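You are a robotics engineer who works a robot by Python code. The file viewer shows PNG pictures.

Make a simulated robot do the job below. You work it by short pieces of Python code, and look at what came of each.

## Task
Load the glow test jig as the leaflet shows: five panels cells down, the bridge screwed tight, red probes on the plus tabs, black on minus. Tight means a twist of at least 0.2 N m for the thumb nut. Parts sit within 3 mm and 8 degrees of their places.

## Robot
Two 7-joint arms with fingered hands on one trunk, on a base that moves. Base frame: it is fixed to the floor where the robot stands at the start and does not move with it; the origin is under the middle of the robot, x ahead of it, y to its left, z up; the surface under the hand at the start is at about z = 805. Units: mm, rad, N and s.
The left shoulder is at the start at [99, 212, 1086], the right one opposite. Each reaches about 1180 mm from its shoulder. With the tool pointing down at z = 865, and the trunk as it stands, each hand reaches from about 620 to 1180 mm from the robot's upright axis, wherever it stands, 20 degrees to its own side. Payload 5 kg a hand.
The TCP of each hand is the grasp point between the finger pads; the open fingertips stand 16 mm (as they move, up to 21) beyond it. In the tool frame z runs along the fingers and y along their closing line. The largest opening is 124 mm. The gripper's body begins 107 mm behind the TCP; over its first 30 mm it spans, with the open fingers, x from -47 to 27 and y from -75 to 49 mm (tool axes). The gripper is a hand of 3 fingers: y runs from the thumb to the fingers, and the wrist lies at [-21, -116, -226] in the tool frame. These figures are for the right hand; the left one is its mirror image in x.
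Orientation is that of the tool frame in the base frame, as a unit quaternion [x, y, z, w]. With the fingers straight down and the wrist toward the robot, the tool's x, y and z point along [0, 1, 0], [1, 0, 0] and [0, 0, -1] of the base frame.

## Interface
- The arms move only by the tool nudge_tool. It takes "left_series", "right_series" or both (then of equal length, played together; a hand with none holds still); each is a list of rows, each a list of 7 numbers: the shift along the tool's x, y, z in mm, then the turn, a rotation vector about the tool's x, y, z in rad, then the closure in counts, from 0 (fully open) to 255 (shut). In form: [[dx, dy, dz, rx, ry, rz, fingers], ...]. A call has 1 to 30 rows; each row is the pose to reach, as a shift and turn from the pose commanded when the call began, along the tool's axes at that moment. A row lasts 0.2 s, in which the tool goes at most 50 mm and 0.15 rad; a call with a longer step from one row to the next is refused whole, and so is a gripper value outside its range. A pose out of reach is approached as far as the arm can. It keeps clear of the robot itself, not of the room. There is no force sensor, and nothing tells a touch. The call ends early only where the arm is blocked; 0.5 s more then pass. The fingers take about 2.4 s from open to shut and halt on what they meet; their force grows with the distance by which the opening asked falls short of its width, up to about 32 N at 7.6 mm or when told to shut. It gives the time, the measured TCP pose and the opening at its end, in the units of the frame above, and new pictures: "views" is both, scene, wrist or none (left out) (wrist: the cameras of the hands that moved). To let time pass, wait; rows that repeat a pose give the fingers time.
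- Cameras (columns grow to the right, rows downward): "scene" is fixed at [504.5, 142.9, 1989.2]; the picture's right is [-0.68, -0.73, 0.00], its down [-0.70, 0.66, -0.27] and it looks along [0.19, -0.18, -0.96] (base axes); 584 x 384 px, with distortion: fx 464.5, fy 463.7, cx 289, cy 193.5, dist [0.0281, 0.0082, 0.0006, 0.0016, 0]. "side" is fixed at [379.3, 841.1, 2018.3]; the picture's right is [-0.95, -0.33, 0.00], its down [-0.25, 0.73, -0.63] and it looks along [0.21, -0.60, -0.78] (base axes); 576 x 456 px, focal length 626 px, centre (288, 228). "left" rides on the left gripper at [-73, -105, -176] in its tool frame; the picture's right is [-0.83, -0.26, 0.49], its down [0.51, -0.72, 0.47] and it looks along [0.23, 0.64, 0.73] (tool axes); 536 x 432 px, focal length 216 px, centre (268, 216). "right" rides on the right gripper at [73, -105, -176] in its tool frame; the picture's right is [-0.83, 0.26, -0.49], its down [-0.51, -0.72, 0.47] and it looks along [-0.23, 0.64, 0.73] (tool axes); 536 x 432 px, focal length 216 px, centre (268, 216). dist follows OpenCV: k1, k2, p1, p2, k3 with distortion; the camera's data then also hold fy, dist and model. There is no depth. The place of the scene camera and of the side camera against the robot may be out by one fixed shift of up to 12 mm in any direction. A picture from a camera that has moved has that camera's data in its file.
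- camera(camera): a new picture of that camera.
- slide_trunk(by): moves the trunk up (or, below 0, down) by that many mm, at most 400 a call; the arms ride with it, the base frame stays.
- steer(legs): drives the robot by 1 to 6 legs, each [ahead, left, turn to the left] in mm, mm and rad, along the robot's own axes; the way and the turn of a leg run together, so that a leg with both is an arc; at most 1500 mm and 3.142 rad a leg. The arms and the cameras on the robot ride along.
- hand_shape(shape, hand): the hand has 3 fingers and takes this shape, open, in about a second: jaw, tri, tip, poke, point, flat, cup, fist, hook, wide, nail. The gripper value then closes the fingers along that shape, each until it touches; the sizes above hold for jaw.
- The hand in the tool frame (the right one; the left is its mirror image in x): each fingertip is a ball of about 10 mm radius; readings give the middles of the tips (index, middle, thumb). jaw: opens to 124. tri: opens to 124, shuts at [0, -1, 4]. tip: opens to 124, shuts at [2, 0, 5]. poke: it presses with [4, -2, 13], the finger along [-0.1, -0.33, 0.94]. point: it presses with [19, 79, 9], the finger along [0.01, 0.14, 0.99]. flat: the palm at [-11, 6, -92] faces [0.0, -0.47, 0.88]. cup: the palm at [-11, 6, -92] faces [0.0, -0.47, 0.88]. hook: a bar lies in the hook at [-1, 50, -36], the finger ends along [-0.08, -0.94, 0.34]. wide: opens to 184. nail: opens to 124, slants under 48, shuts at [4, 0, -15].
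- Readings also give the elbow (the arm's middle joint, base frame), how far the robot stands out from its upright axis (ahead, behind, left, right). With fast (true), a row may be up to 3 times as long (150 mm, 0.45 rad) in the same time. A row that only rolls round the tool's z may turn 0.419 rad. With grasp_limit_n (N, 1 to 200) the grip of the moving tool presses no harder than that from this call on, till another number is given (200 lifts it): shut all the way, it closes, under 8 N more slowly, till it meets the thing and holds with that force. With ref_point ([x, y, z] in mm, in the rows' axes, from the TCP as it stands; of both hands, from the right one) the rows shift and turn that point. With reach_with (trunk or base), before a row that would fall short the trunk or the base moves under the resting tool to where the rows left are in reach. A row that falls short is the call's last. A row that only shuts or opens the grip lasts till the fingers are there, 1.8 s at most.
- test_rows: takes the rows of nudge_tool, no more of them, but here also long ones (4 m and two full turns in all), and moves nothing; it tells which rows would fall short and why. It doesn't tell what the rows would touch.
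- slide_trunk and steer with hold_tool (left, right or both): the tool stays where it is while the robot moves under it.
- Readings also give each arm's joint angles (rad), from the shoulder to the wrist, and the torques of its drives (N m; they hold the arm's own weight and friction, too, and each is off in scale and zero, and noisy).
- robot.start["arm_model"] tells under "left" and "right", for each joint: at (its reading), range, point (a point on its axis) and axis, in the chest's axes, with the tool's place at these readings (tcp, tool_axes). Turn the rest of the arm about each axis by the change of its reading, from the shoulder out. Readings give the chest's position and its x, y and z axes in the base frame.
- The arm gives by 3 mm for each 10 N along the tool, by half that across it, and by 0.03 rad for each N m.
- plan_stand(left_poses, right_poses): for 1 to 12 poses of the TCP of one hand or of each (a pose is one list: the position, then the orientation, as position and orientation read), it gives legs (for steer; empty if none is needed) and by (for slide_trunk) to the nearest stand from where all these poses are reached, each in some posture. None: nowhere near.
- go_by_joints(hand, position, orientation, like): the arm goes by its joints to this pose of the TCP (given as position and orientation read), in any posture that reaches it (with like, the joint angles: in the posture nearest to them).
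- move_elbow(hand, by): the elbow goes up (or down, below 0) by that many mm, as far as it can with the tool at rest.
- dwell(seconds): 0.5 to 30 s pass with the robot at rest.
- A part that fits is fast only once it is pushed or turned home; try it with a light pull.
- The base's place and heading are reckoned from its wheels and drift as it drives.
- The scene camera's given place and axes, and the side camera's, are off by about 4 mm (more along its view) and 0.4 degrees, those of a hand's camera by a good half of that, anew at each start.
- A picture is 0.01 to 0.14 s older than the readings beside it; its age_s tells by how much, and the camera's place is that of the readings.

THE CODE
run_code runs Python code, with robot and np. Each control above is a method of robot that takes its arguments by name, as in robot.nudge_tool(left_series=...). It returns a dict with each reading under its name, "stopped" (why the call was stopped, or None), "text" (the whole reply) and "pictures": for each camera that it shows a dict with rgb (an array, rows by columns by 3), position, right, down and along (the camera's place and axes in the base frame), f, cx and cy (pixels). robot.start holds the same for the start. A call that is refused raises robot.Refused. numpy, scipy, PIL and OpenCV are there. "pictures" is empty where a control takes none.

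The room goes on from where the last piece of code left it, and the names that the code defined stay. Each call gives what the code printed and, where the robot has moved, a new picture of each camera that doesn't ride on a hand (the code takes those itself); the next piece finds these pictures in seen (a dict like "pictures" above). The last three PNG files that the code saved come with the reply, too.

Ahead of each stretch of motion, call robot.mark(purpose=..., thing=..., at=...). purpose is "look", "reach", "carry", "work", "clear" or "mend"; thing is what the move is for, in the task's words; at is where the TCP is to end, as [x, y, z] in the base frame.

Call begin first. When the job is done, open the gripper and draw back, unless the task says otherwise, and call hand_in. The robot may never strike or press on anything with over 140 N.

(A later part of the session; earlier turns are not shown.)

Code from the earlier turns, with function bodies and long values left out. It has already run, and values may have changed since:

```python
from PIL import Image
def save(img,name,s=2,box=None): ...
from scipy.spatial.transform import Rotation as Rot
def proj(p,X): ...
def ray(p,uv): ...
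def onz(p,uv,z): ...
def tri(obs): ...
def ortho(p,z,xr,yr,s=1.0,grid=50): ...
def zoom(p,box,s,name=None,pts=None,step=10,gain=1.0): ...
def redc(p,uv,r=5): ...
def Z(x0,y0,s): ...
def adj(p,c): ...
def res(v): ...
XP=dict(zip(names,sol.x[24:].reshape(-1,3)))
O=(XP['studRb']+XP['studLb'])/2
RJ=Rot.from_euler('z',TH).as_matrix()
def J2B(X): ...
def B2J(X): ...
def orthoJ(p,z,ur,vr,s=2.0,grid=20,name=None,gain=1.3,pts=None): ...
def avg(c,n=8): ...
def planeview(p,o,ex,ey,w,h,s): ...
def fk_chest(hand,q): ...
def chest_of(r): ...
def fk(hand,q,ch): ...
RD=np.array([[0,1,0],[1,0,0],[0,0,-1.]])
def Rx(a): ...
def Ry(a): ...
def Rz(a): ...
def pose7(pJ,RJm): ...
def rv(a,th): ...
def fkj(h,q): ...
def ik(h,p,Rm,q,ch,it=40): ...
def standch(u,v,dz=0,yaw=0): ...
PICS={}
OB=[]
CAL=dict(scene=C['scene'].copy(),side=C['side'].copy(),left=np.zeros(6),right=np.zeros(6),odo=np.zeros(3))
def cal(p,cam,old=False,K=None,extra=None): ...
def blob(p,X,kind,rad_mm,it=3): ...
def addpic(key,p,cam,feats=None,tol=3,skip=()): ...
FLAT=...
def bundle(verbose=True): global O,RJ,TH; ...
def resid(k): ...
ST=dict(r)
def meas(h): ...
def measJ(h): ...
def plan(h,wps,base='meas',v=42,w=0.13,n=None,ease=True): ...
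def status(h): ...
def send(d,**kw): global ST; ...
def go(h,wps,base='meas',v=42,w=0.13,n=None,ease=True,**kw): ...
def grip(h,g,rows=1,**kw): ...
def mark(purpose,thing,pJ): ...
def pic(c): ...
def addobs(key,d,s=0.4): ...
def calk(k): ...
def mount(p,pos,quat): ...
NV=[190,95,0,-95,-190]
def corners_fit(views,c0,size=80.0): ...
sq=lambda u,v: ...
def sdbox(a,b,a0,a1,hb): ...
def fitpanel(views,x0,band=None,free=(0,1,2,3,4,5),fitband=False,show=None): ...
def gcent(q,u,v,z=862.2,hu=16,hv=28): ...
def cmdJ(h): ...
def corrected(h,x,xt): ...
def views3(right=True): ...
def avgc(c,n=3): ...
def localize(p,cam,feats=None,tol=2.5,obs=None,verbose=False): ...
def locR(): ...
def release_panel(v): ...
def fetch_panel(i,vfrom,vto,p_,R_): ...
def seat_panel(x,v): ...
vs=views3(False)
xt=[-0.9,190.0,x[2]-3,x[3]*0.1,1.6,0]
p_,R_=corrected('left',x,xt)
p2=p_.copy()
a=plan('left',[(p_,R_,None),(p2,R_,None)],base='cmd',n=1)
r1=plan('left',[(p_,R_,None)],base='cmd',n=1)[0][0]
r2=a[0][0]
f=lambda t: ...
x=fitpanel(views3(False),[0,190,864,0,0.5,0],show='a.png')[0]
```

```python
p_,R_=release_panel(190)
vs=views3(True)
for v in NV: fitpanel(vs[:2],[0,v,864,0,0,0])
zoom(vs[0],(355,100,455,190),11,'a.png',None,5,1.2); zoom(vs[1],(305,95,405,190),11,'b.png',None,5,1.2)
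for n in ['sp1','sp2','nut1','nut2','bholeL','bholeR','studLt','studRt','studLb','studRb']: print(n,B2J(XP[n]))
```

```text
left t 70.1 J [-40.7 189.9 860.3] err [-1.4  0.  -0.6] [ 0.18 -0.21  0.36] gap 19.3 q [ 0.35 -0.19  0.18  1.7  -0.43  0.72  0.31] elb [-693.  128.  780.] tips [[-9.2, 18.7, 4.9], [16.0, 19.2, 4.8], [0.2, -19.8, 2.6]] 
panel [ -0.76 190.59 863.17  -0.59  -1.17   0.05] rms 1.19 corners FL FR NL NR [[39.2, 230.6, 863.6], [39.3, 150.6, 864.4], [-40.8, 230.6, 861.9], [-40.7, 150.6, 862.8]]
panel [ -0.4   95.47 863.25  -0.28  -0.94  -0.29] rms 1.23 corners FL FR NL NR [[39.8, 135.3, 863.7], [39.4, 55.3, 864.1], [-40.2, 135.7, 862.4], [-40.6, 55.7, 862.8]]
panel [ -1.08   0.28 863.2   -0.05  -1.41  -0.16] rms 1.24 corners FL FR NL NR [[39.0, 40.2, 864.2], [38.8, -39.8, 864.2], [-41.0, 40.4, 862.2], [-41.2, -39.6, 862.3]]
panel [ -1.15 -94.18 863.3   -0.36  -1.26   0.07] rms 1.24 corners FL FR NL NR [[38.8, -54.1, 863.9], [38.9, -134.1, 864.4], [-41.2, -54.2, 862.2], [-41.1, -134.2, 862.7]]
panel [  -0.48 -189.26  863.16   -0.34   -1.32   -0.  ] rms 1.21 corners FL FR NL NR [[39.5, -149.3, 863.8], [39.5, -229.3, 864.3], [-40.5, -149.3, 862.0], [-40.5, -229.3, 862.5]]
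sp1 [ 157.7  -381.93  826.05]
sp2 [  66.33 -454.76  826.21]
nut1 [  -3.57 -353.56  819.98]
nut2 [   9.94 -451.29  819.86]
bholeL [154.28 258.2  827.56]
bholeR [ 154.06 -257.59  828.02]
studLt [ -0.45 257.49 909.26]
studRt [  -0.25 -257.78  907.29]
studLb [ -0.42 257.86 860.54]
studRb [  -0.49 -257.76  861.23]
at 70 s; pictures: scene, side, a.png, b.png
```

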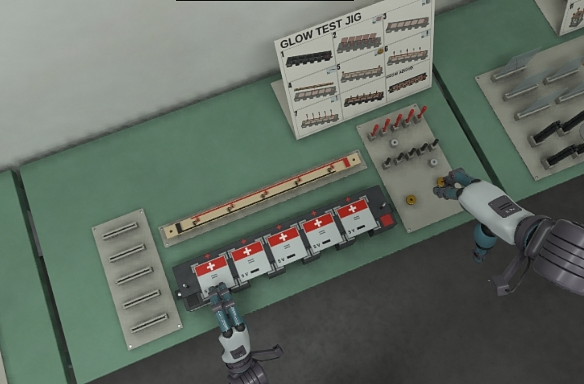

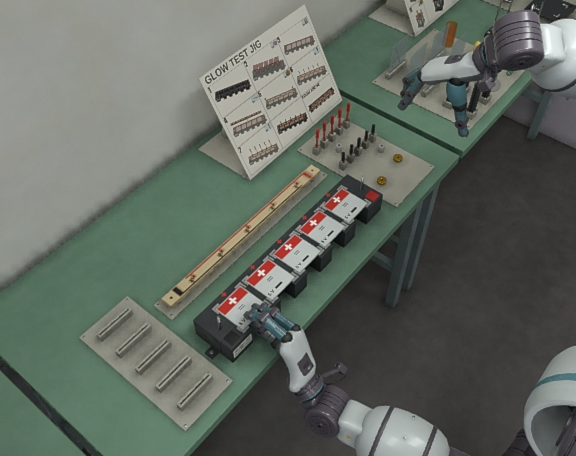

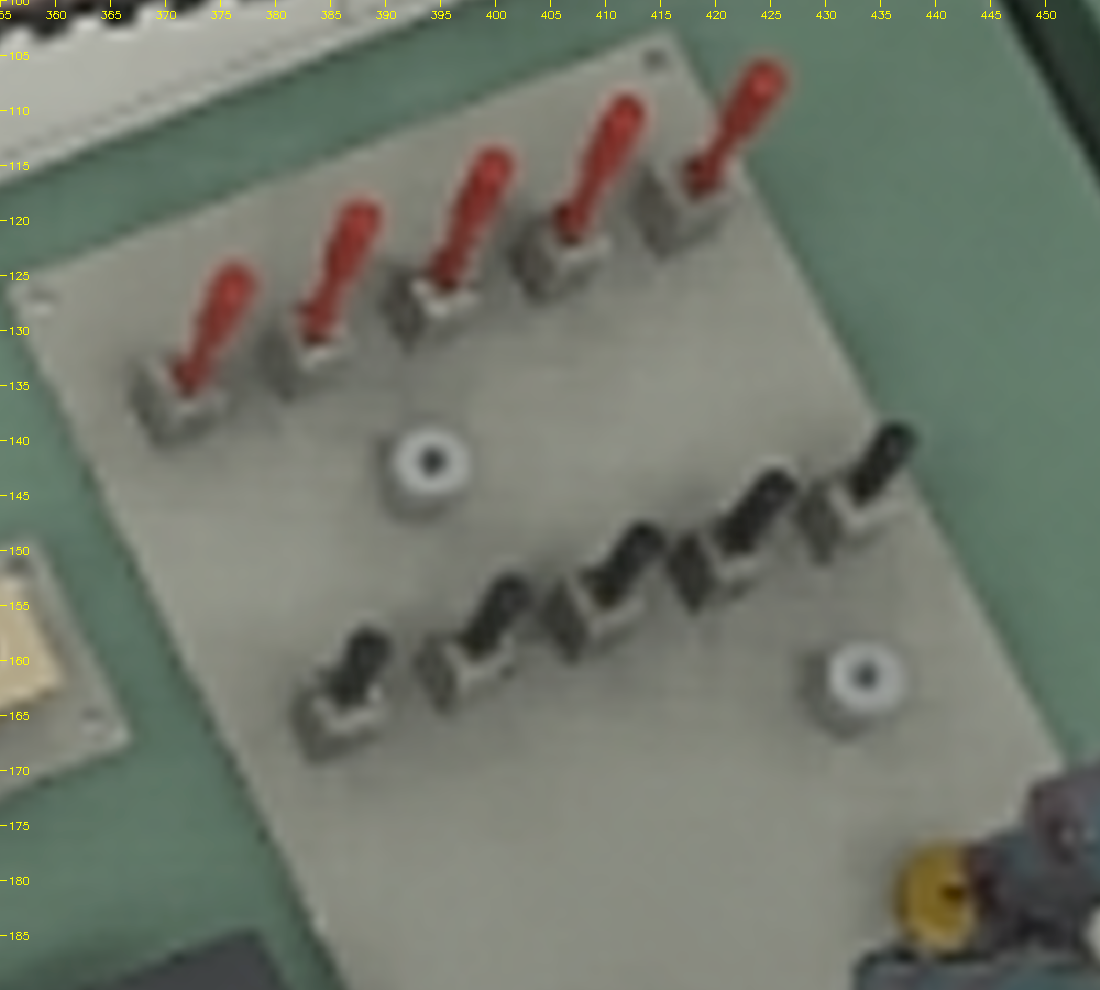

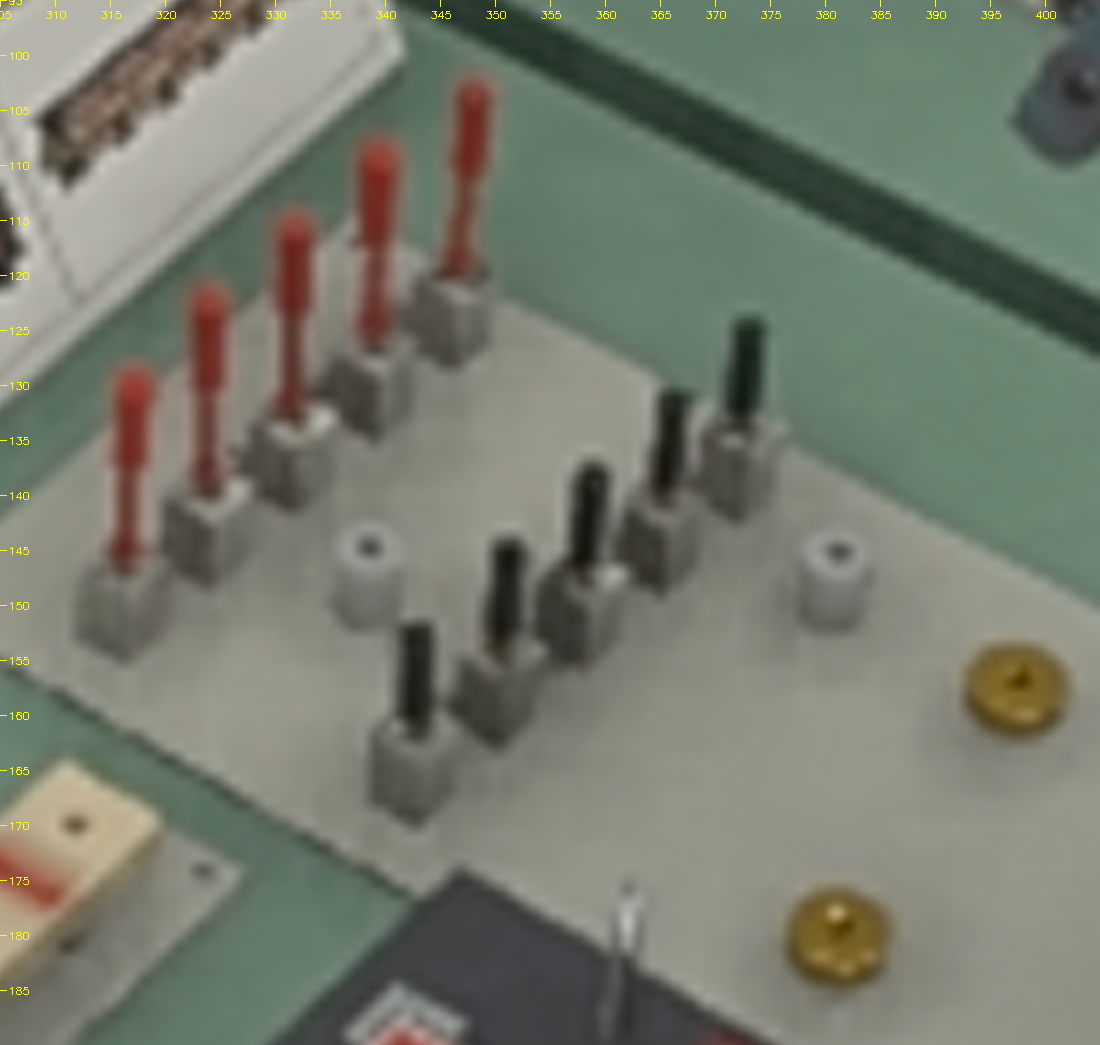

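```python
za=Z(355,100,11); zb=Z(305,95,11)
RED=[tri([(vs[0],za(*a)),(vs[1],zb(*b))]) for a,b in [((235,283),(136,383)),((360,219),(210,299)),((493,167),(296,227)),((626,112),(380,156)),((766,80),(476,92))]]
BLK=[tri([(vs[0],za(*a)),(vs[1],zb(*b))]) for a,b in [((369,645),(417,634)),((512,591),(508,550)),((644,539),(592,475)),((777,487),(676,402)),((896,440),(749,327))]]
for X,e in RED+BLK: print(B2J(X),e)
print('red collar',B2J(tri([(vs[0],za(188,380)),(vs[1],zb(125,560))])[0]),'holder top',B2J(tri([(vs[0],za(345,695)),(vs[1],zb(414,735))])[0]))
chJ=lambda: (B2J(ST['chest position']),RJ.T@np.array(ST['chest axes']).T)
print(chJ(),ST['right_joint angles'],cmdJ('right'),measJ('right'))
ch=chJ()
def flipw(q): q=np.array(q,float); return np.r_[q[:4],q[4]+np.pi*(-1 if q[4]>0 else 1),-q[5],q[6]+np.pi*(-1 if q[6]>0 else 1)]
for nm_,p in [('sp1',[158,-382,822]),('studR',[0,-258,900]),('studL',[0,258,900]),('mid',[0,0,920])]:
  for qi in (ST['right_joint angles'],flipw(ST['right_joint angles'])):
    q0,e,m,_=ik('right',np.array(p,float),RD,qi,ch); out=[]
    for sg in (1,-1):
        q=q0;a=0
        while abs(a)<300:
            q2,e,m,_=ik('right',np.array(p,float),Rz(a+sg*10)@RD,q,ch,15)
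            if e>0.005 or m<0.05: break
            a+=sg*10;q=q2
        out.append((a,np.round(q,1).tolist()))
    print(nm_,np.round(q0,1),out)
```

```text
[ 197.3  -333.19  892.32] [array([ 0., -0.]), array([-0. , -0.1])]
[ 200.32 -366.62  894.46] [array([-0., -0.]), array([ 0. , -0.1])]
[ 200.7  -401.95  893.48] [array([ 0., -0.]), array([ 0. , -0.1])]
[ 202.05 -438.42  891.41] [array([0.1, 0. ]), array([-0.1, -0.1])]
[ 196.6  -471.93  893.03] [array([-0., -0.]), array([ 0.1, -0.1])]
[ 111.18 -334.09  860.92] [array([ 0., -0.]), array([-0. , -0.1])]
[ 110.66 -371.05  861.65] [array([-0.1, -0.1]), array([ 0.1, -0.1])]
[ 110.75 -406.31  860.88] [array([-0. , -0.1]), array([ 0.1, -0.1])]
[ 110.87 -442.36  859.39] [array([ 0., -0.]), array([ 0. , -0.1])]
[ 109.71 -471.73  864.4 ] [array([-0., -0.]), array([ 0.1, -0.1])]
red collar [ 197.77 -332.86  833.64] holder top [ 110.25 -335.46  826.27]
(array([-696.2,    0.8, 1259. ]), array([[ 0.9 , -0.01,  0.44],
       [ 0.01,  1.  ,  0.  ],
       [-0.44,  0.  ,  0.9 ]])) [1.452, 1.166, -0.618, 2.246, -2.014, 1.628, -2.288] (array([-124.78, -304.85, 1134.  ]), array([[-0.01,  1.  ,  0.  ],
       [ 1.  ,  0.01, -0.  ],
       [-0.  ,  0.  , -1.  ]])) (array([-124.73, -304.41, 1135.1 ]), array([[-0.01,  1.  ,  0.  ],
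       [ 1.  ,  0.01, -0.  ],
       [-0.  ,  0.  , -1.  ]]))
sp1 [ 1.8  0.9 -1.6  1.3 -2.1  0.7 -2.5] [(10, [1.9, 0.9, -1.8, 1.3, -1.8, 0.6, -2.8]), (-130, [1.9, 0.2, -1.9, 0.4, -1.8, 1.8, -0.8])]
sp1 [ 1.3  0.8 -0.8  1.3  0.8 -1.   0.4] [(80, [1.6, 0.5, -0.9, 0.5, 1.6, -1.5, -1.6]), (-130, [1.8, 0.2, -1.5, 0.4, 1.1, -1.8, 2.4])]
studR [ 1.6  1.  -1.4  1.9 -2.3  1.1 -2.1] [(30, [1.9, 1.1, -1.7, 1.8, -1.9, 0.8, -2.8]), (-300, [1.9, 1.0, -1.6, 1.7, -1.3, 0.8, 2.6])]
studR [ 1.3  1.  -0.9  1.9  0.7 -1.3  0.9] [(210, [2.1, 0.6, -2.0, 1.3, 1.8, -1.9, -3.0]), (-110, [2.2, 0.6, -2.1, 1.5, 1.5, -1.8, 2.8])]
studL [ 2.   0.  -1.9  1.5 -2.2  1.3 -1.5] [(60, [2.1, 0.2, -1.9, 1.4, -1.7, 0.7, -2.8]), (-70, [2.1, -0.3, -1.9, 1.0, -1.7, 1.8, -0.7])]
studL [ 1.7  0.  -1.5  1.5  0.6 -1.5  1.4] [(150, [1.8, -0.2, -1.4, 0.5, 1.9, -1.7, -1.8]), (-80, [2.0, -0.3, -1.9, 0.8, 1.4, -1.9, 2.6])]
mid [ 2.   0.6 -1.7  1.9 -2.3  1.3 -1.7] [(50, [2.1, 0.6, -1.9, 1.8, -1.8, 0.7, -2.7]), (-290, [2.1, 0.6, -1.9, 1.7, -1.4, 0.7, 2.8])]
mid [ 1.7  0.6 -1.3  1.9  0.7 -1.5  1.3] [(220, [2.1, 0.1, -1.9, 1.1, 1.9, -1.9, -2.9]), (-100, [2.2, 0.1, -2.1, 1.4, 1.8, -1.7, 2.9])]
at 70 s; pictures: none, as the robot has not moved
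```

```python
MNT={'left':(np.array([-73,-105,-175.5]),np.array([[-0.8303,0.5070,0.2310],[-0.2622,-0.7211,0.6414],[0.4918,0.4718,0.7317]])),
     'right':(np.array([73,-105,-175.8]),np.array([[-0.8303,-0.5070,-0.2310],[0.2622,-0.7211,0.6414],[-0.4918,0.4718,0.7317]]))}
def simcam(h,pJ,Rm):
    A=RJ@Rm@MNT[h][1]; return dict(position=J2B(np.array(pJ)+Rm@MNT[h][0]),right=A[:,0],down=A[:,1],along=A[:,2],f=216.,cx=268.,cy=216.)
for pJ,yaw in [([110,440,900],-50),([110,440,900],-60),([130,430,900],-70),([60,460,900],-45)]:
    q=simcam('left',pJ,Rz(yaw)@RD); print(pJ,yaw,np.round(B2J(q['position'])),np.round(proj(q,J2B(np.array([[0,258,910],[0,258,860],[52,190,860],[154,258,828],[52,0,860],[0,-258,910],[0,0,890]])))).tolist())
p_,R_=cmdJ('left')
wl=[(p_+[-14,0,1],R_,217),(p_+[-34,2,5],R_,215),([-72,240,940],Ry(-68)@RD,190),([20,400,985],Rz(-25)@Ry(-20)@RD,160),([110,450,905],Rz(-55)@RD,150)]
wr=[([90,-375,1000],Rz(-70)@RD,170),([158,-382,935],Rz(-90)@RD,188),([162,-382,872],Rz(-90)@RD,188)]
a=plan('left',wl,base='cmd'); b=plan('right',wr,base='cmd'); N=max(len(a[0]),len(b[0])); print(len(a[0]),len(b[0]))
a=plan('left',wl,base='cmd',n=N); b=plan('right',wr,base='cmd',n=N)
print(robot.test_rows(left_series=a[0],right_series=b[0])['text'])
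```

```text
[110, 440, 900] -50 [ -13.  474. 1076.] [[420.0, 97.0], [419.0, 136.0], [377.0, 104.0], [304.0, 164.0], [395.0, 24.0], [447.0, -106.0], [436.0, -17.0]]
[110, 440, 900] -60 [  -6.  494. 1076.] [[383.0, 94.0], [387.0, 130.0], [345.0, 108.0], [286.0, 170.0], [348.0, 41.0], [371.0, -60.0], [377.0, 6.0]]
[130, 430, 900] -70 [  25.  504. 1076.] [[370.0, 92.0], [376.0, 127.0], [329.0, 113.0], [279.0, 179.0], [319.0, 56.0], [324.0, -28.0], [342.0, 23.0]]
[60, 460, 900] -45 [ -66.  483. 1076.] [[383.0, 95.0], [387.0, 131.0], [359.0, 99.0], [292.0, 153.0], [390.0, 21.0], [456.0, -114.0], [428.0, -17.0]]
18 15
every row is in reach
left fingertips at the last pose, as now bent (base frame): [[896.0, 378.0, 901.0], [920.0, 385.0, 902.0], [894.0, 418.0, 903.0]]
right fingertips at the last pose, as now bent (base frame): [[647.0, -470.0, 868.0], [623.0, -462.0, 867.0], [688.0, -333.0, 870.0]]
at 70 s; pictures: scene, side
```

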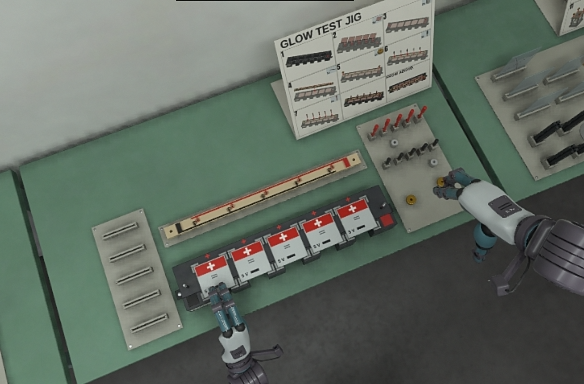

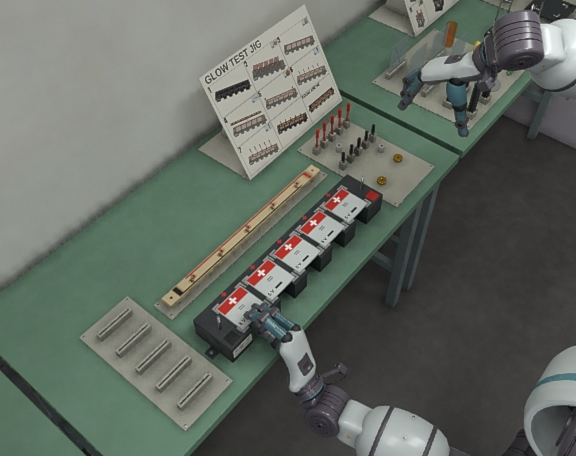

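```python
def go2(wl,wr,base='cmd',v=42,w=0.13,n=None,**kw):
    N=n or max(len(plan('left',wl,base,v,w)[0]),len(plan('right',wr,base,v,w)[0]))
    while True:
        a=plan('left',wl,base,v,w,n=N); b=plan('right',wr,base,v,w,n=N)
        if len(a[0])==len(b[0]): break
        N=max(len(a[0]),len(b[0]))
    return send({'left':a,'right':b},**kw)
wr=[([90,-375,1000],Rz(-70)@RD,170),([158,-382,935],Rz(-90)@RD,188),([160.7,-382,872],Rz(-90)@RD,188)]
mark('reach','spacer',[160.7,-382,824])
go2(wl,wr)
pl,pr=pic('left'),pic('right'); save(pl['rgb'],'l.png'); save(pr['rgb'],'r.png')
```

```text
left t 75.2 J [107.5 449.6 905.5] err [-2.5 -0.4  0.5] [ 0.21 -0.15 -0.1 ] gap 50.9 q [ 1.31  0.65 -0.29  1.1   1.23 -1.52 -0.97] elb [-368.  500. 1023.] tips [[-8.7, 34.2, 5.1], [15.9, 35.0, 5.0], [1.1, -35.9, 3.1]] 
right t 75.2 J [ 159.4 -380.8  872.8] err [-1.3  1.2  0.8] [0.19 0.27 0.04] gap 33.2 q [ 1.78  0.57 -1.46  1.04 -2.31  1.76 -1.11] elb [-264. -439. 1154.] tips [[7.9, 25.7, 5.2], [-15.0, 26.1, 3.5], [0.2, -27.1, 3.0]]
at 75 s; pictures: scene, side, l.png, r.png
```

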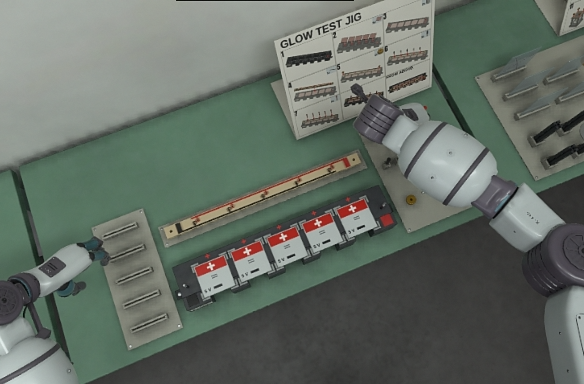

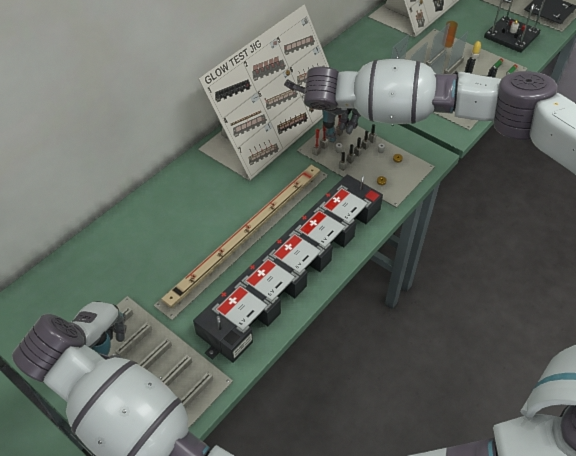

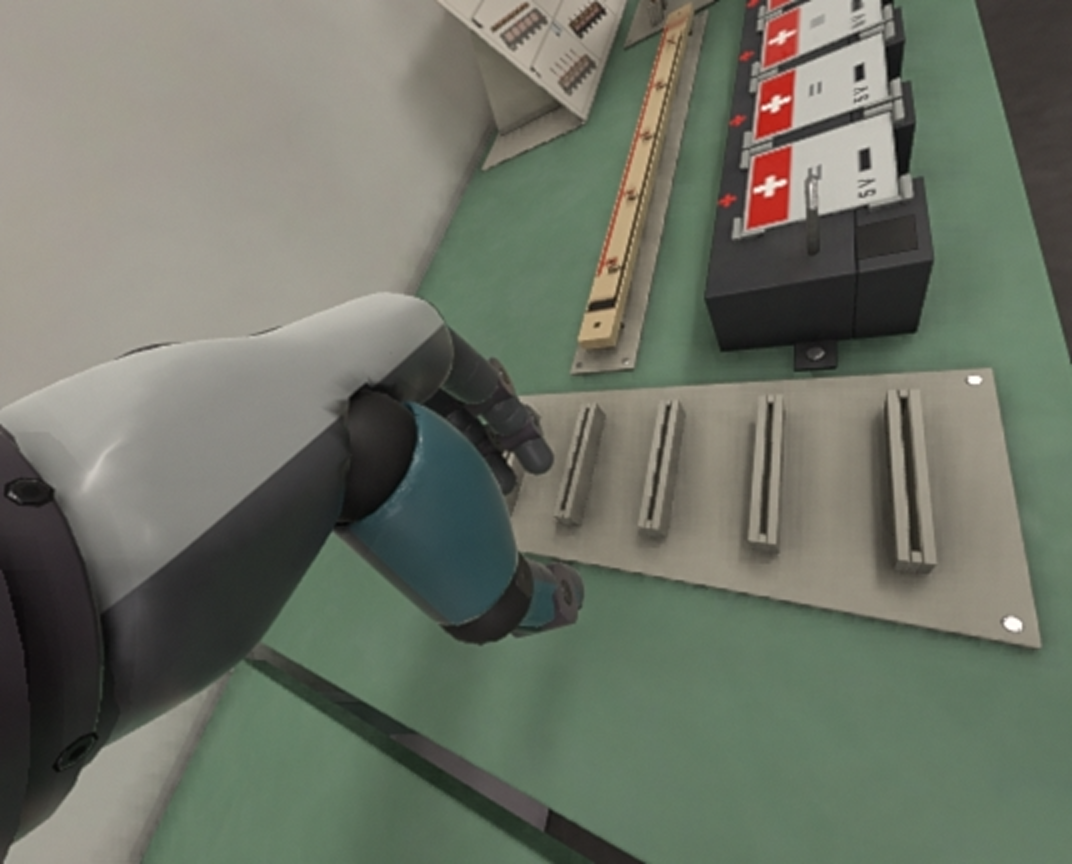

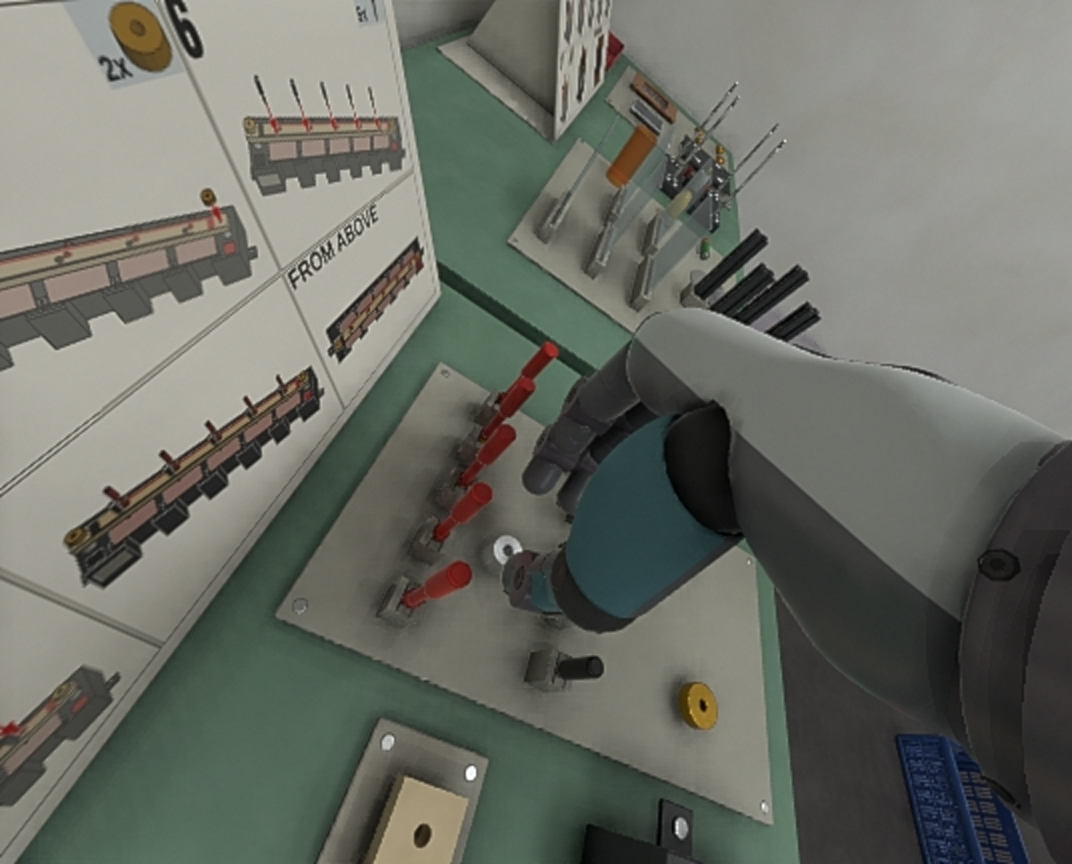

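```python
addpic('right3',pr,'right',feats=['sp1','nut1','bholeR'],tol=3)
addpic('left4',pl,'left',feats=['plus1','plus2','plus3','bholeL'],tol=3)
qr=cal(pr,'right'); ql=cal(pl,'left')
LO2=J2B([425.5,-142.5,1066]); LB=J2B([274.5,-143,803]); ey=(LB-LO2)/np.linalg.norm(LB-LO2)
Image.fromarray(planeview(qr,LO2+ey*110-RJ[:,1]*100,-RJ[:,1],ey,330,200,4)).save('a.png')
zoom(qr,(130,160,400,432),4,'b.png',proj(qr,np.array([XP[n] for n in ['sp1','nut1','bholeR','matR_fl','matR_nl','matB_nr','jig_fr']]+[X for X,e in RED+BLK])),10,1.2)
zoom(ql,(270,50,530,330),4,'c.png',proj(ql,np.array([XP[n] for n in ['studLb','studLt','jig_fl','matL_nl','matB_nl']])),10,1.2);
```

```text
right3 {'nut1': [2.1, 0.5]}
left4 {'plus1': [2.0, -0.5], 'plus2': [1.8, -0.6], 'plus3': [1.8, -0.5], 'bholeL': [1.5, -0.4]}
at 75 s; pictures: a.png, b.png, c.png
```

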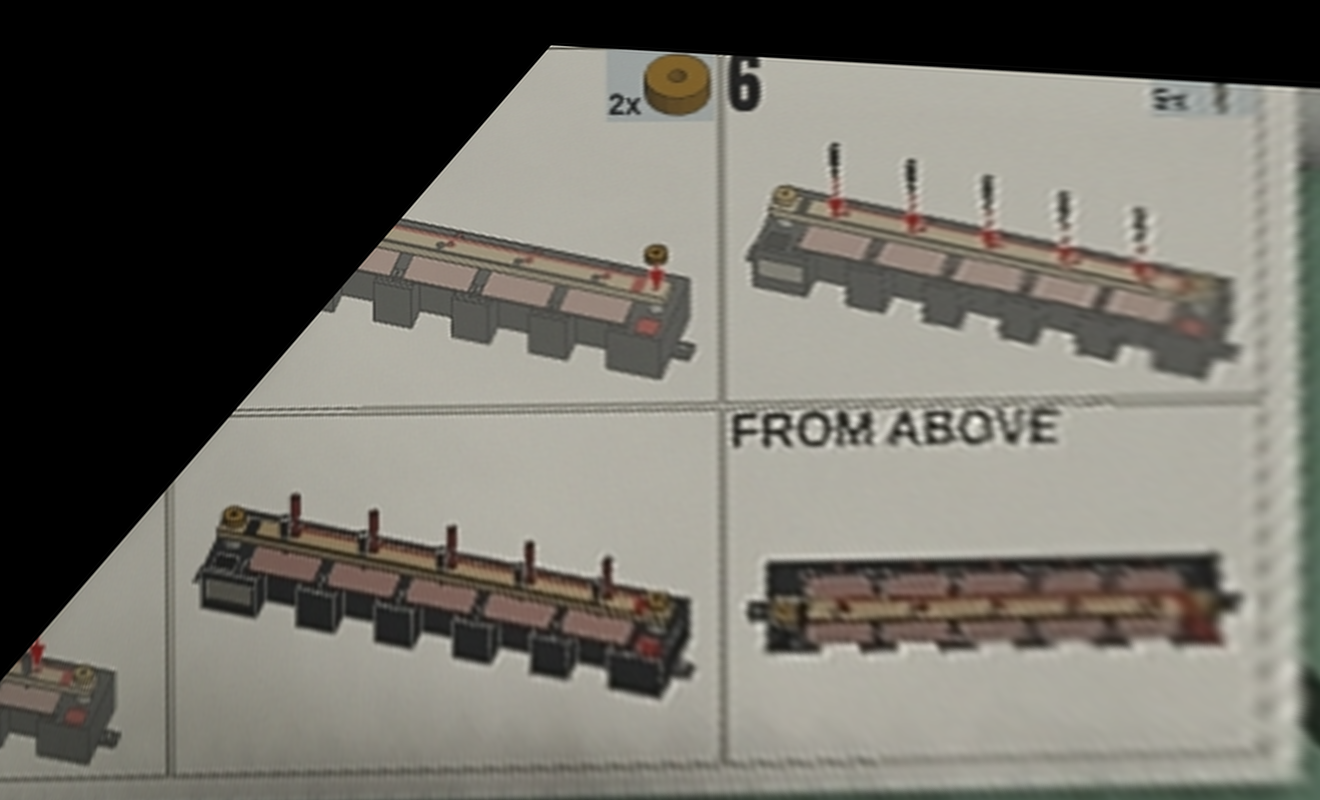

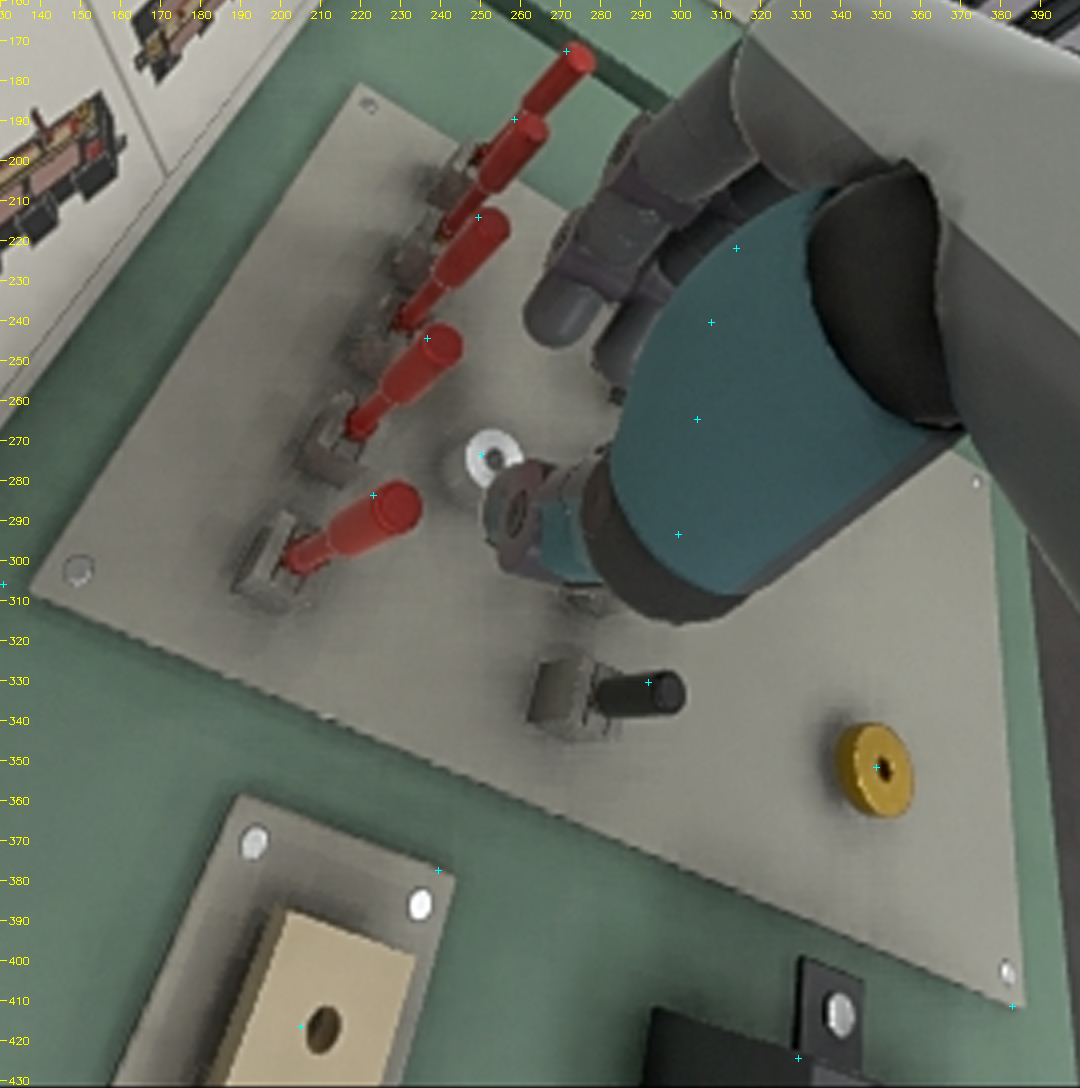

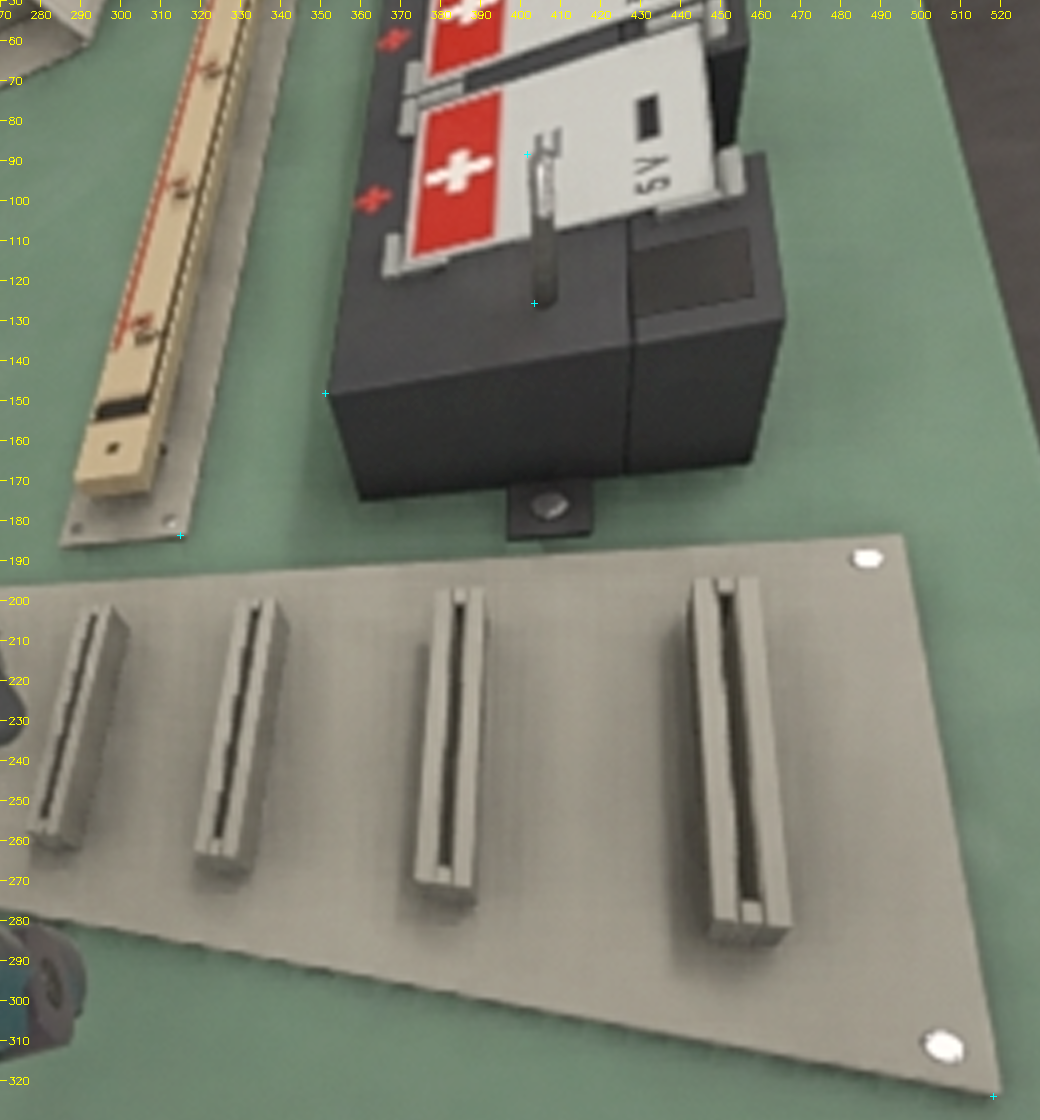

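```python
zb_=Z(130,160,4); zc_=Z(270,50,4)
addobs('right3',dict(sp1=zb_(494,459),bholeR=zb_(323,1030),nut1=zb_(885,769)),0.2)
addobs('right3',dict(matR_fl=zb_(29,595),matR_nl=zb_(1026,1008),matB_nr=zb_(457,878),jig_fr=zb_(653,1007)),0.4)
addobs('left4',dict(studLb=zc_(544,301),jig_fl=zc_(330,394),matL_nl=zc_(1001,1094),matB_nl=zc_(187,534)),0.4)
# probe tops as features
PICS['scene2']=dict(p=pic('scene'),cam='scene',old=False); PICS['side2']=dict(p=pic('side'),cam='side',old=False)
za=Z(355,100,11); zb=Z(305,95,11)
for i,(a,b,c) in enumerate([((235,283),(136,383),(399,505)),((360,219),(210,299),(442,343)),((493,167),(296,227),(491,226)),((626,112),(380,156),(531,131)),((766,80),(476,92),(578,60))]):
    n='red%d'%(i+1); XP[n]=RED[i][0]; addobs('scene2',{n:za(*a)}); addobs('side2',{n:zb(*b)}); addobs('right3',{n:zb_(*c)})
for i,(a,b) in enumerate([((369,645),(417,634)),((512,591),(508,550)),((644,539),(592,475)),((777,487),(676,402)),((896,440),(749,327))]):
    n='blk%d'%(i+1); XP[n]=BLK[i][0]; addobs('scene2',{n:za(*a)}); addobs('side2',{n:zb(*b)})
addobs('right3',dict(blk1=zb_(668,692)))
FLAT+= [['red%d'%i for i in range(1,6)],['blk%d'%i for i in range(1,6)]]
O_old,RJ_old=O.copy(),RJ.copy()
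bundle(); resid('right3'); resid('left4')
for n in ['sp1','sp2','nut1','nut2','bholeL','bholeR','studLt','studRt','studLb','studRb','matR_fl']+FLAT[-2]+FLAT[-1]: print(n,B2J(XP[n]))
```

```text
scene [ 0.9 -6.3 15.4] [-0.48  0.16 -0.08]
side [ 2.  -8.4  6.2] [ 0.24  0.21 -0.27]
left [-1.4  2.7  1.4] [-0.16  0.06  0.23]
right [-0.5  0.9 -2. ] [-0.06 -0.09  0.04]
odo [2.56 4.36] 0.37156465833608554 cost 282.5 492
E {'left3': [0.1, -0.2, 0.1, 1.3, 0.3, 0.6], 'right2': [0.1, 0.0, -0.3, 0.8, -1.1, -0.3], 'right3': [0.0, -0.1, -0.1, 0.2, 0.1, 0.7], 'left4': [-0.1, -0.1, -0.2, 0.0, -0.5, -1.7]}
O [641.31  16.21   0.  ] TH -20.279 ztop 859.97 pitch 95.02
right3 {'sp1': [0.0, -0.0], 'bholeR': [0.0, 0.1], 'nut1': [-0.0, -0.0], 'matR_fl': [0.2, 0.2], 'matR_nl': [0.5, -0.0], 'matB_nr': [0.1, 0.2], 'jig_fr': [-34.3, -0.6], 'red1': [0.1, -0.0], 'red2': [0.1, -0.1], 'red3': [-0.1, 0.0], 'red4': [-0.1, 0.1], 'red5': [-0.1, 0.0], 'blk1': [0.1, 0.0]}
left4 {'plus1': [0.1, -0.0], 'plus2': [0.0, -0.0], 'plus3': [0.0, 0.0], 'bholeL': [0.0, 0.0], 'studLb': [0.1, 0.1], 'jig_fl': [-0.3, 0.3], 'matL_nl': [-0.4, -0.1], 'matB_nl': [0.0, 0.2]}
sp1 [ 157.55 -381.88  825.46]
sp2 [  66.18 -454.59  825.86]
nut1 [  -3.56 -353.63  819.32]
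nut2 [   9.83 -451.15  819.58]
bholeL [154.08 258.17 827.25]
bholeR [ 153.61 -257.27  827.88]
studLt [ -0.36 257.5  909.05]
studRt [  -0.08 -257.84  906.73]
studLb [ -0.47 257.91 860.36]
studRb [  -0.45 -257.8   860.76]
matR_fl [ 247.09 -308.92  804.14]
red1 [ 196.25 -332.95  892.37]
red2 [ 200.77 -367.7   892.36]
red3 [ 200.89 -401.98  892.34]
red4 [ 201.03 -436.59  892.33]
red5 [ 196.48 -471.61  892.34]
blk1 [ 110.25 -333.03  861.82]
blk2 [ 110.24 -370.49  861.81]
blk3 [ 110.05 -405.26  861.8 ]
blk4 [ 109.64 -440.34  861.8 ]
blk5 [ 110.22 -472.83  861.82]
at 75 s; pictures: none, as the robot has not moved
```

```python
OB[:]=[o for o in OB if not(o[0]=='right3' and o[1]=='jig_fr')]
bundle()
def camtcp(h,q):
    """TCP pose in J from a localized picture's camera, undoing the fitted mount error"""
    A=np.stack([q['right'],q['down'],q['along']],1); c=CAL[h]
    A0=A@Rot.from_rotvec(c[3:]).as_matrix().T; pos=q['position']-A0@c[:3]
    M=MNT[h][1]; u_,s_,vt=np.linalg.svd(M); Rm=A0@(u_@vt).T
    return B2J(pos-Rm@MNT[h][0]),RJ.T@Rm
print(camtcp('right',calk('right3'))[0],measJ('right')[0],cmdJ('right')[0])
print(camtcp('left',calk('left4'))[0],measJ('left')[0],cmdJ('left')[0])
s1=B2J(XP['sp1']); print(s1)
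R90=Rz(-90)@RD
tgt=np.array([s1[0]+3+0.7,s1[1]-0.8-0.7,823]); mark('reach','spacer',tgt)
go('right',[(tgt,R90,195)],base='cmd',v=22)
grip('right',255,grasp_limit_n=14)
pr=pic('right'); qr=localize(pr,'right',['nut1','bholeR'],verbose=True)
zoom(qr,(190,190,330,330),7,'a.png',proj(qr,XP['sp1']),10,1.2); zoom(pic('side'),(305,95,405,190),8,'b.png',None,5,1.2);
```

```text
scene [-0.6 -6.  14.2] [-0.51  0.07 -0.07]
side [  1.1 -10.6   6.6] [ 0.3   0.18 -0.24]
left [-1.2  2.3  1.1] [-0.17  0.02  0.22]
right [-0.9  1.  -2. ] [-0.02 -0.06  0.05]
odo [2.5 4.6] 0.36880820820945215 cost 59.3 490
E {'left3': [0.1, -0.2, 0.1, 1.3, 0.3, 0.4], 'right2': [0.1, 0.0, -0.3, 0.9, -1.1, -0.2], 'right3': [-0.1, -0.0, -0.0, -0.1, -0.1, 0.6], 'left4': [-0.2, -0.2, -0.2, 0.3, -0.6, -1.6]}
O [641.27  16.34   0.  ] TH -20.271 ztop 860.59 pitch 94.9
[ 162.8  -381.97  873.28] [ 162.26 -382.08  872.8 ] [ 163.55 -383.26  872.  ]
[110.66 447.95 904.36] [109.19 448.26 905.5 ] [111.7  448.67 905.  ]
[ 157.9  -381.79  825.21]
right t 76.5 J [ 161.9 -382.4  823.9] err [0.3 0.8 0.9] [0.07 0.25 0.12] gap 28.9 q [ 1.74  0.55 -1.47  1.   -2.32  1.7  -1.09] elb [-263. -429. 1134.] tips [[9.1, 24.4, 4.7], [-15.1, 24.2, 5.2], [0.2, -24.9, 2.5]] 
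right t 78.2 J [ 161.7 -382.7  823.9] err [0.1 0.6 0.9] [0.07 0.25 0.12] gap 7.2 q [ 1.74  0.55 -1.47  1.   -2.32  1.7  -1.09] elb [-263. -429. 1134.] tips [[8.6, 11.2, 5.0], [-15.9, 13.1, 4.4], [0.5, -13.9, 3.2]] 
loc [ 0.2 -0.1 -0.1  0.1  0.6 -0.4] {'nut1': [-0.0, 0.0]}
at 78 s; pictures: scene, side, a.png, b.png
```

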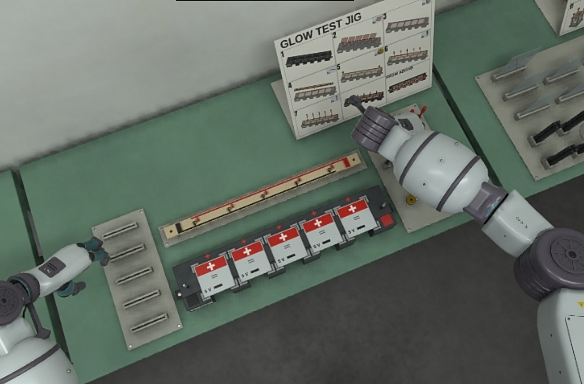

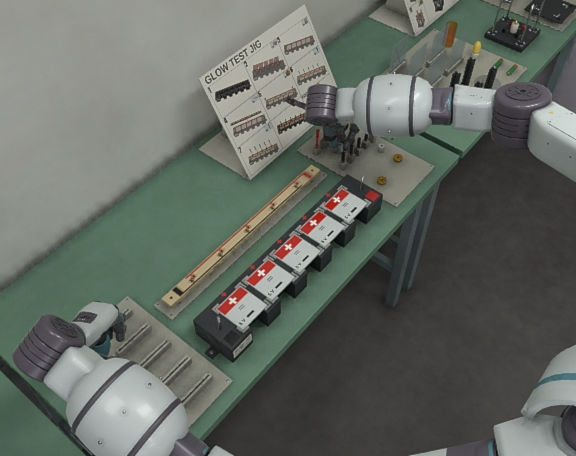

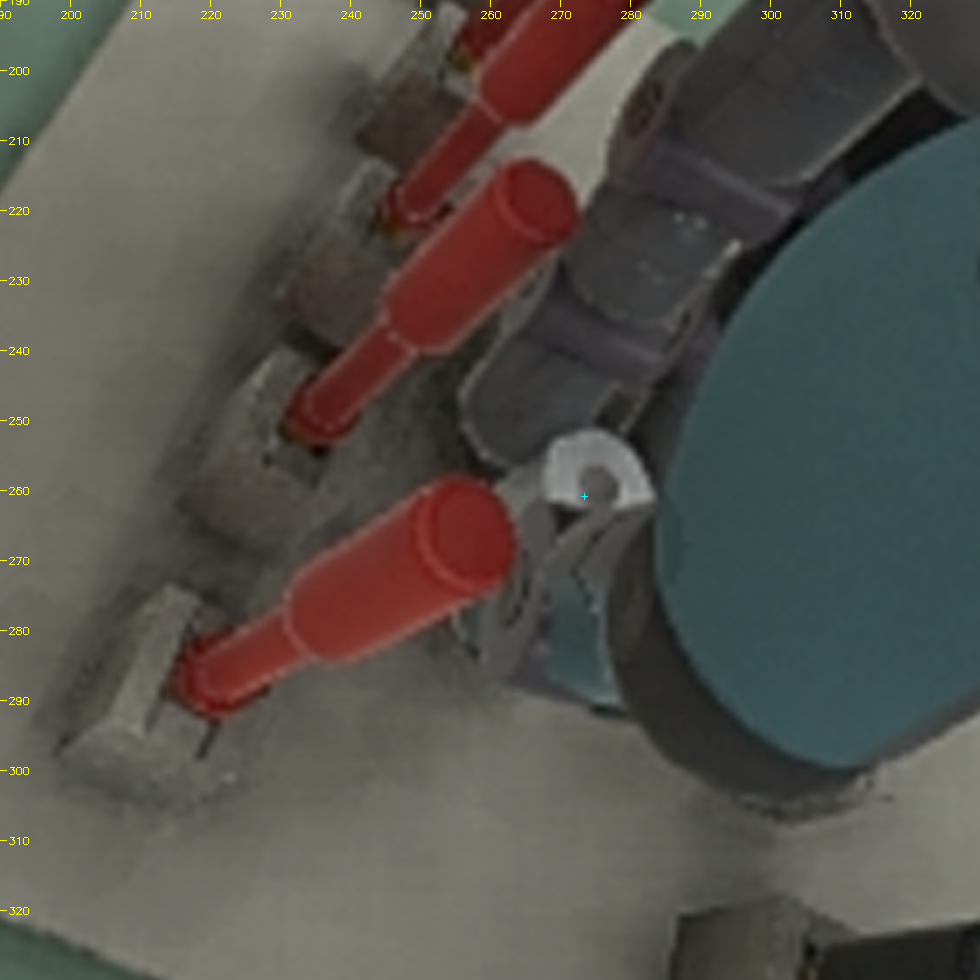

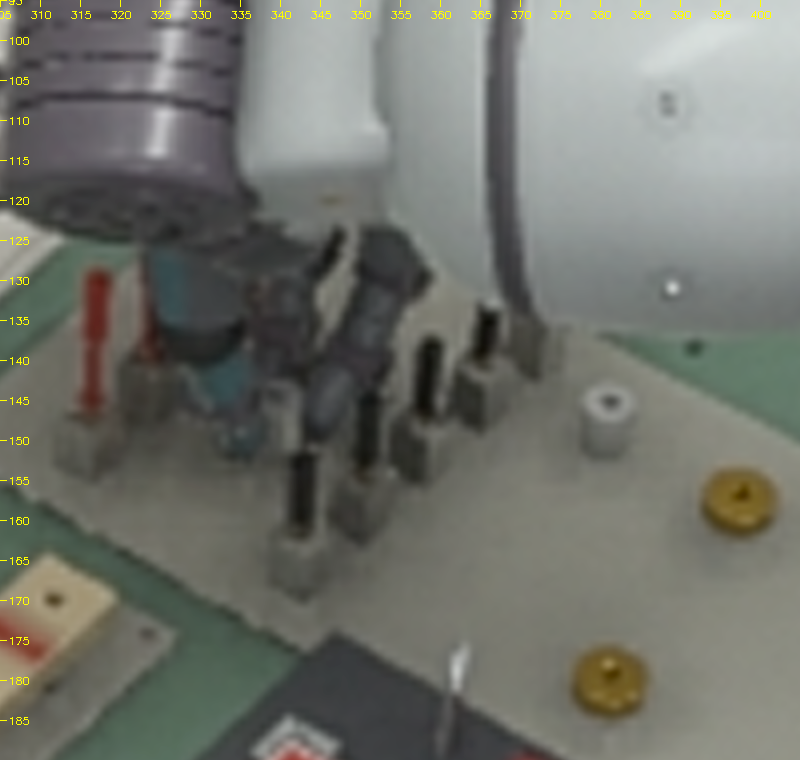

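```python
za=Z(190,190,7); tp,tR=camtcp('right',qr); X=B2J(onz(qr,za(598,484),825.3)); HS=tR.T@(X-tp); print('top of spacer in tool',HS,X)
p_,R_=cmdJ('right'); SL=np.array([-0.4,257.7,909.]); SR=np.array([-0.4,-257.7,909.])
tgt=SL+[0,0,27]-RD@HS; print(tgt); mark('carry','spacer',tgt-[0,0,54])
go('right',[(p_+[0,0,95],R90,255),([130,-300,975],Rz(-75)@RD,None),([10,200,985],Rz(-5)@RD,None),(tgt+[0,0,22],RD,None),(tgt,RD,None)],base='cmd')
pr,pl=avgc('right'),avgc('left'); qd=avgc('side'); qs=avgc('scene')
ql=localize(pl,'left',['plus1','plus2','plus3','bholeL'],verbose=True); qr=localize(pr,'right',['plus1','plus2','bholeL'],verbose=True)
ax=J2B(np.array([[SL[0],SL[1],z] for z in (860.5,909,915,936)]))
def around(q,X,r,s,name=None,pts=None,gain=1.2):
    c=np.round(proj(q,X)); return zoom(q,(c[0]-r,c[1]-r,c[0]+r,c[1]+r),s,name,None if pts is None else proj(q,pts),10,gain)
around(ql,ax[1],45,10,'a.png',ax); around(qr,ax[1],60,8,'b.png',ax); Image.fromarray(np.hstack([around(qd,ax[1],30,10,None,ax),around(qs,ax[1],30,10,None,ax)])).save('c.png')
```

```text
top of spacer in tool [-4.25  2.28 -0.87] [ 156.33 -384.55  825.3 ]
[ -2.68 261.95 935.13]
right t 82.9 J [ -2.  261.6 935.7] err [ 0.7 -0.4  0.6] [0.29 0.22 0.  ] gap 7.5 q [ 1.91  0.04 -1.62  1.5  -2.33  1.46 -1.61] elb [-198. -195. 1193.] tips [[8.3, 11.7, 4.5], [-15.7, 11.5, 4.4], [0.5, -13.9, 3.2]] 
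loc [ 0.2  0.  -0.3 -0.2  0.2 -0.2] {'plus1': [-0.1, 0.0], 'plus3': [0.1, -0.0], 'bholeL': [0.1, -0.0]}
loc [ 0.2 -0.5  0.3  2.6  0.6 -0.3] {'plus2': [0.0, 0.1], 'bholeL': [-0.0, -0.0]}
at 83 s; pictures: scene, side, a.png, b.png, c.png
```

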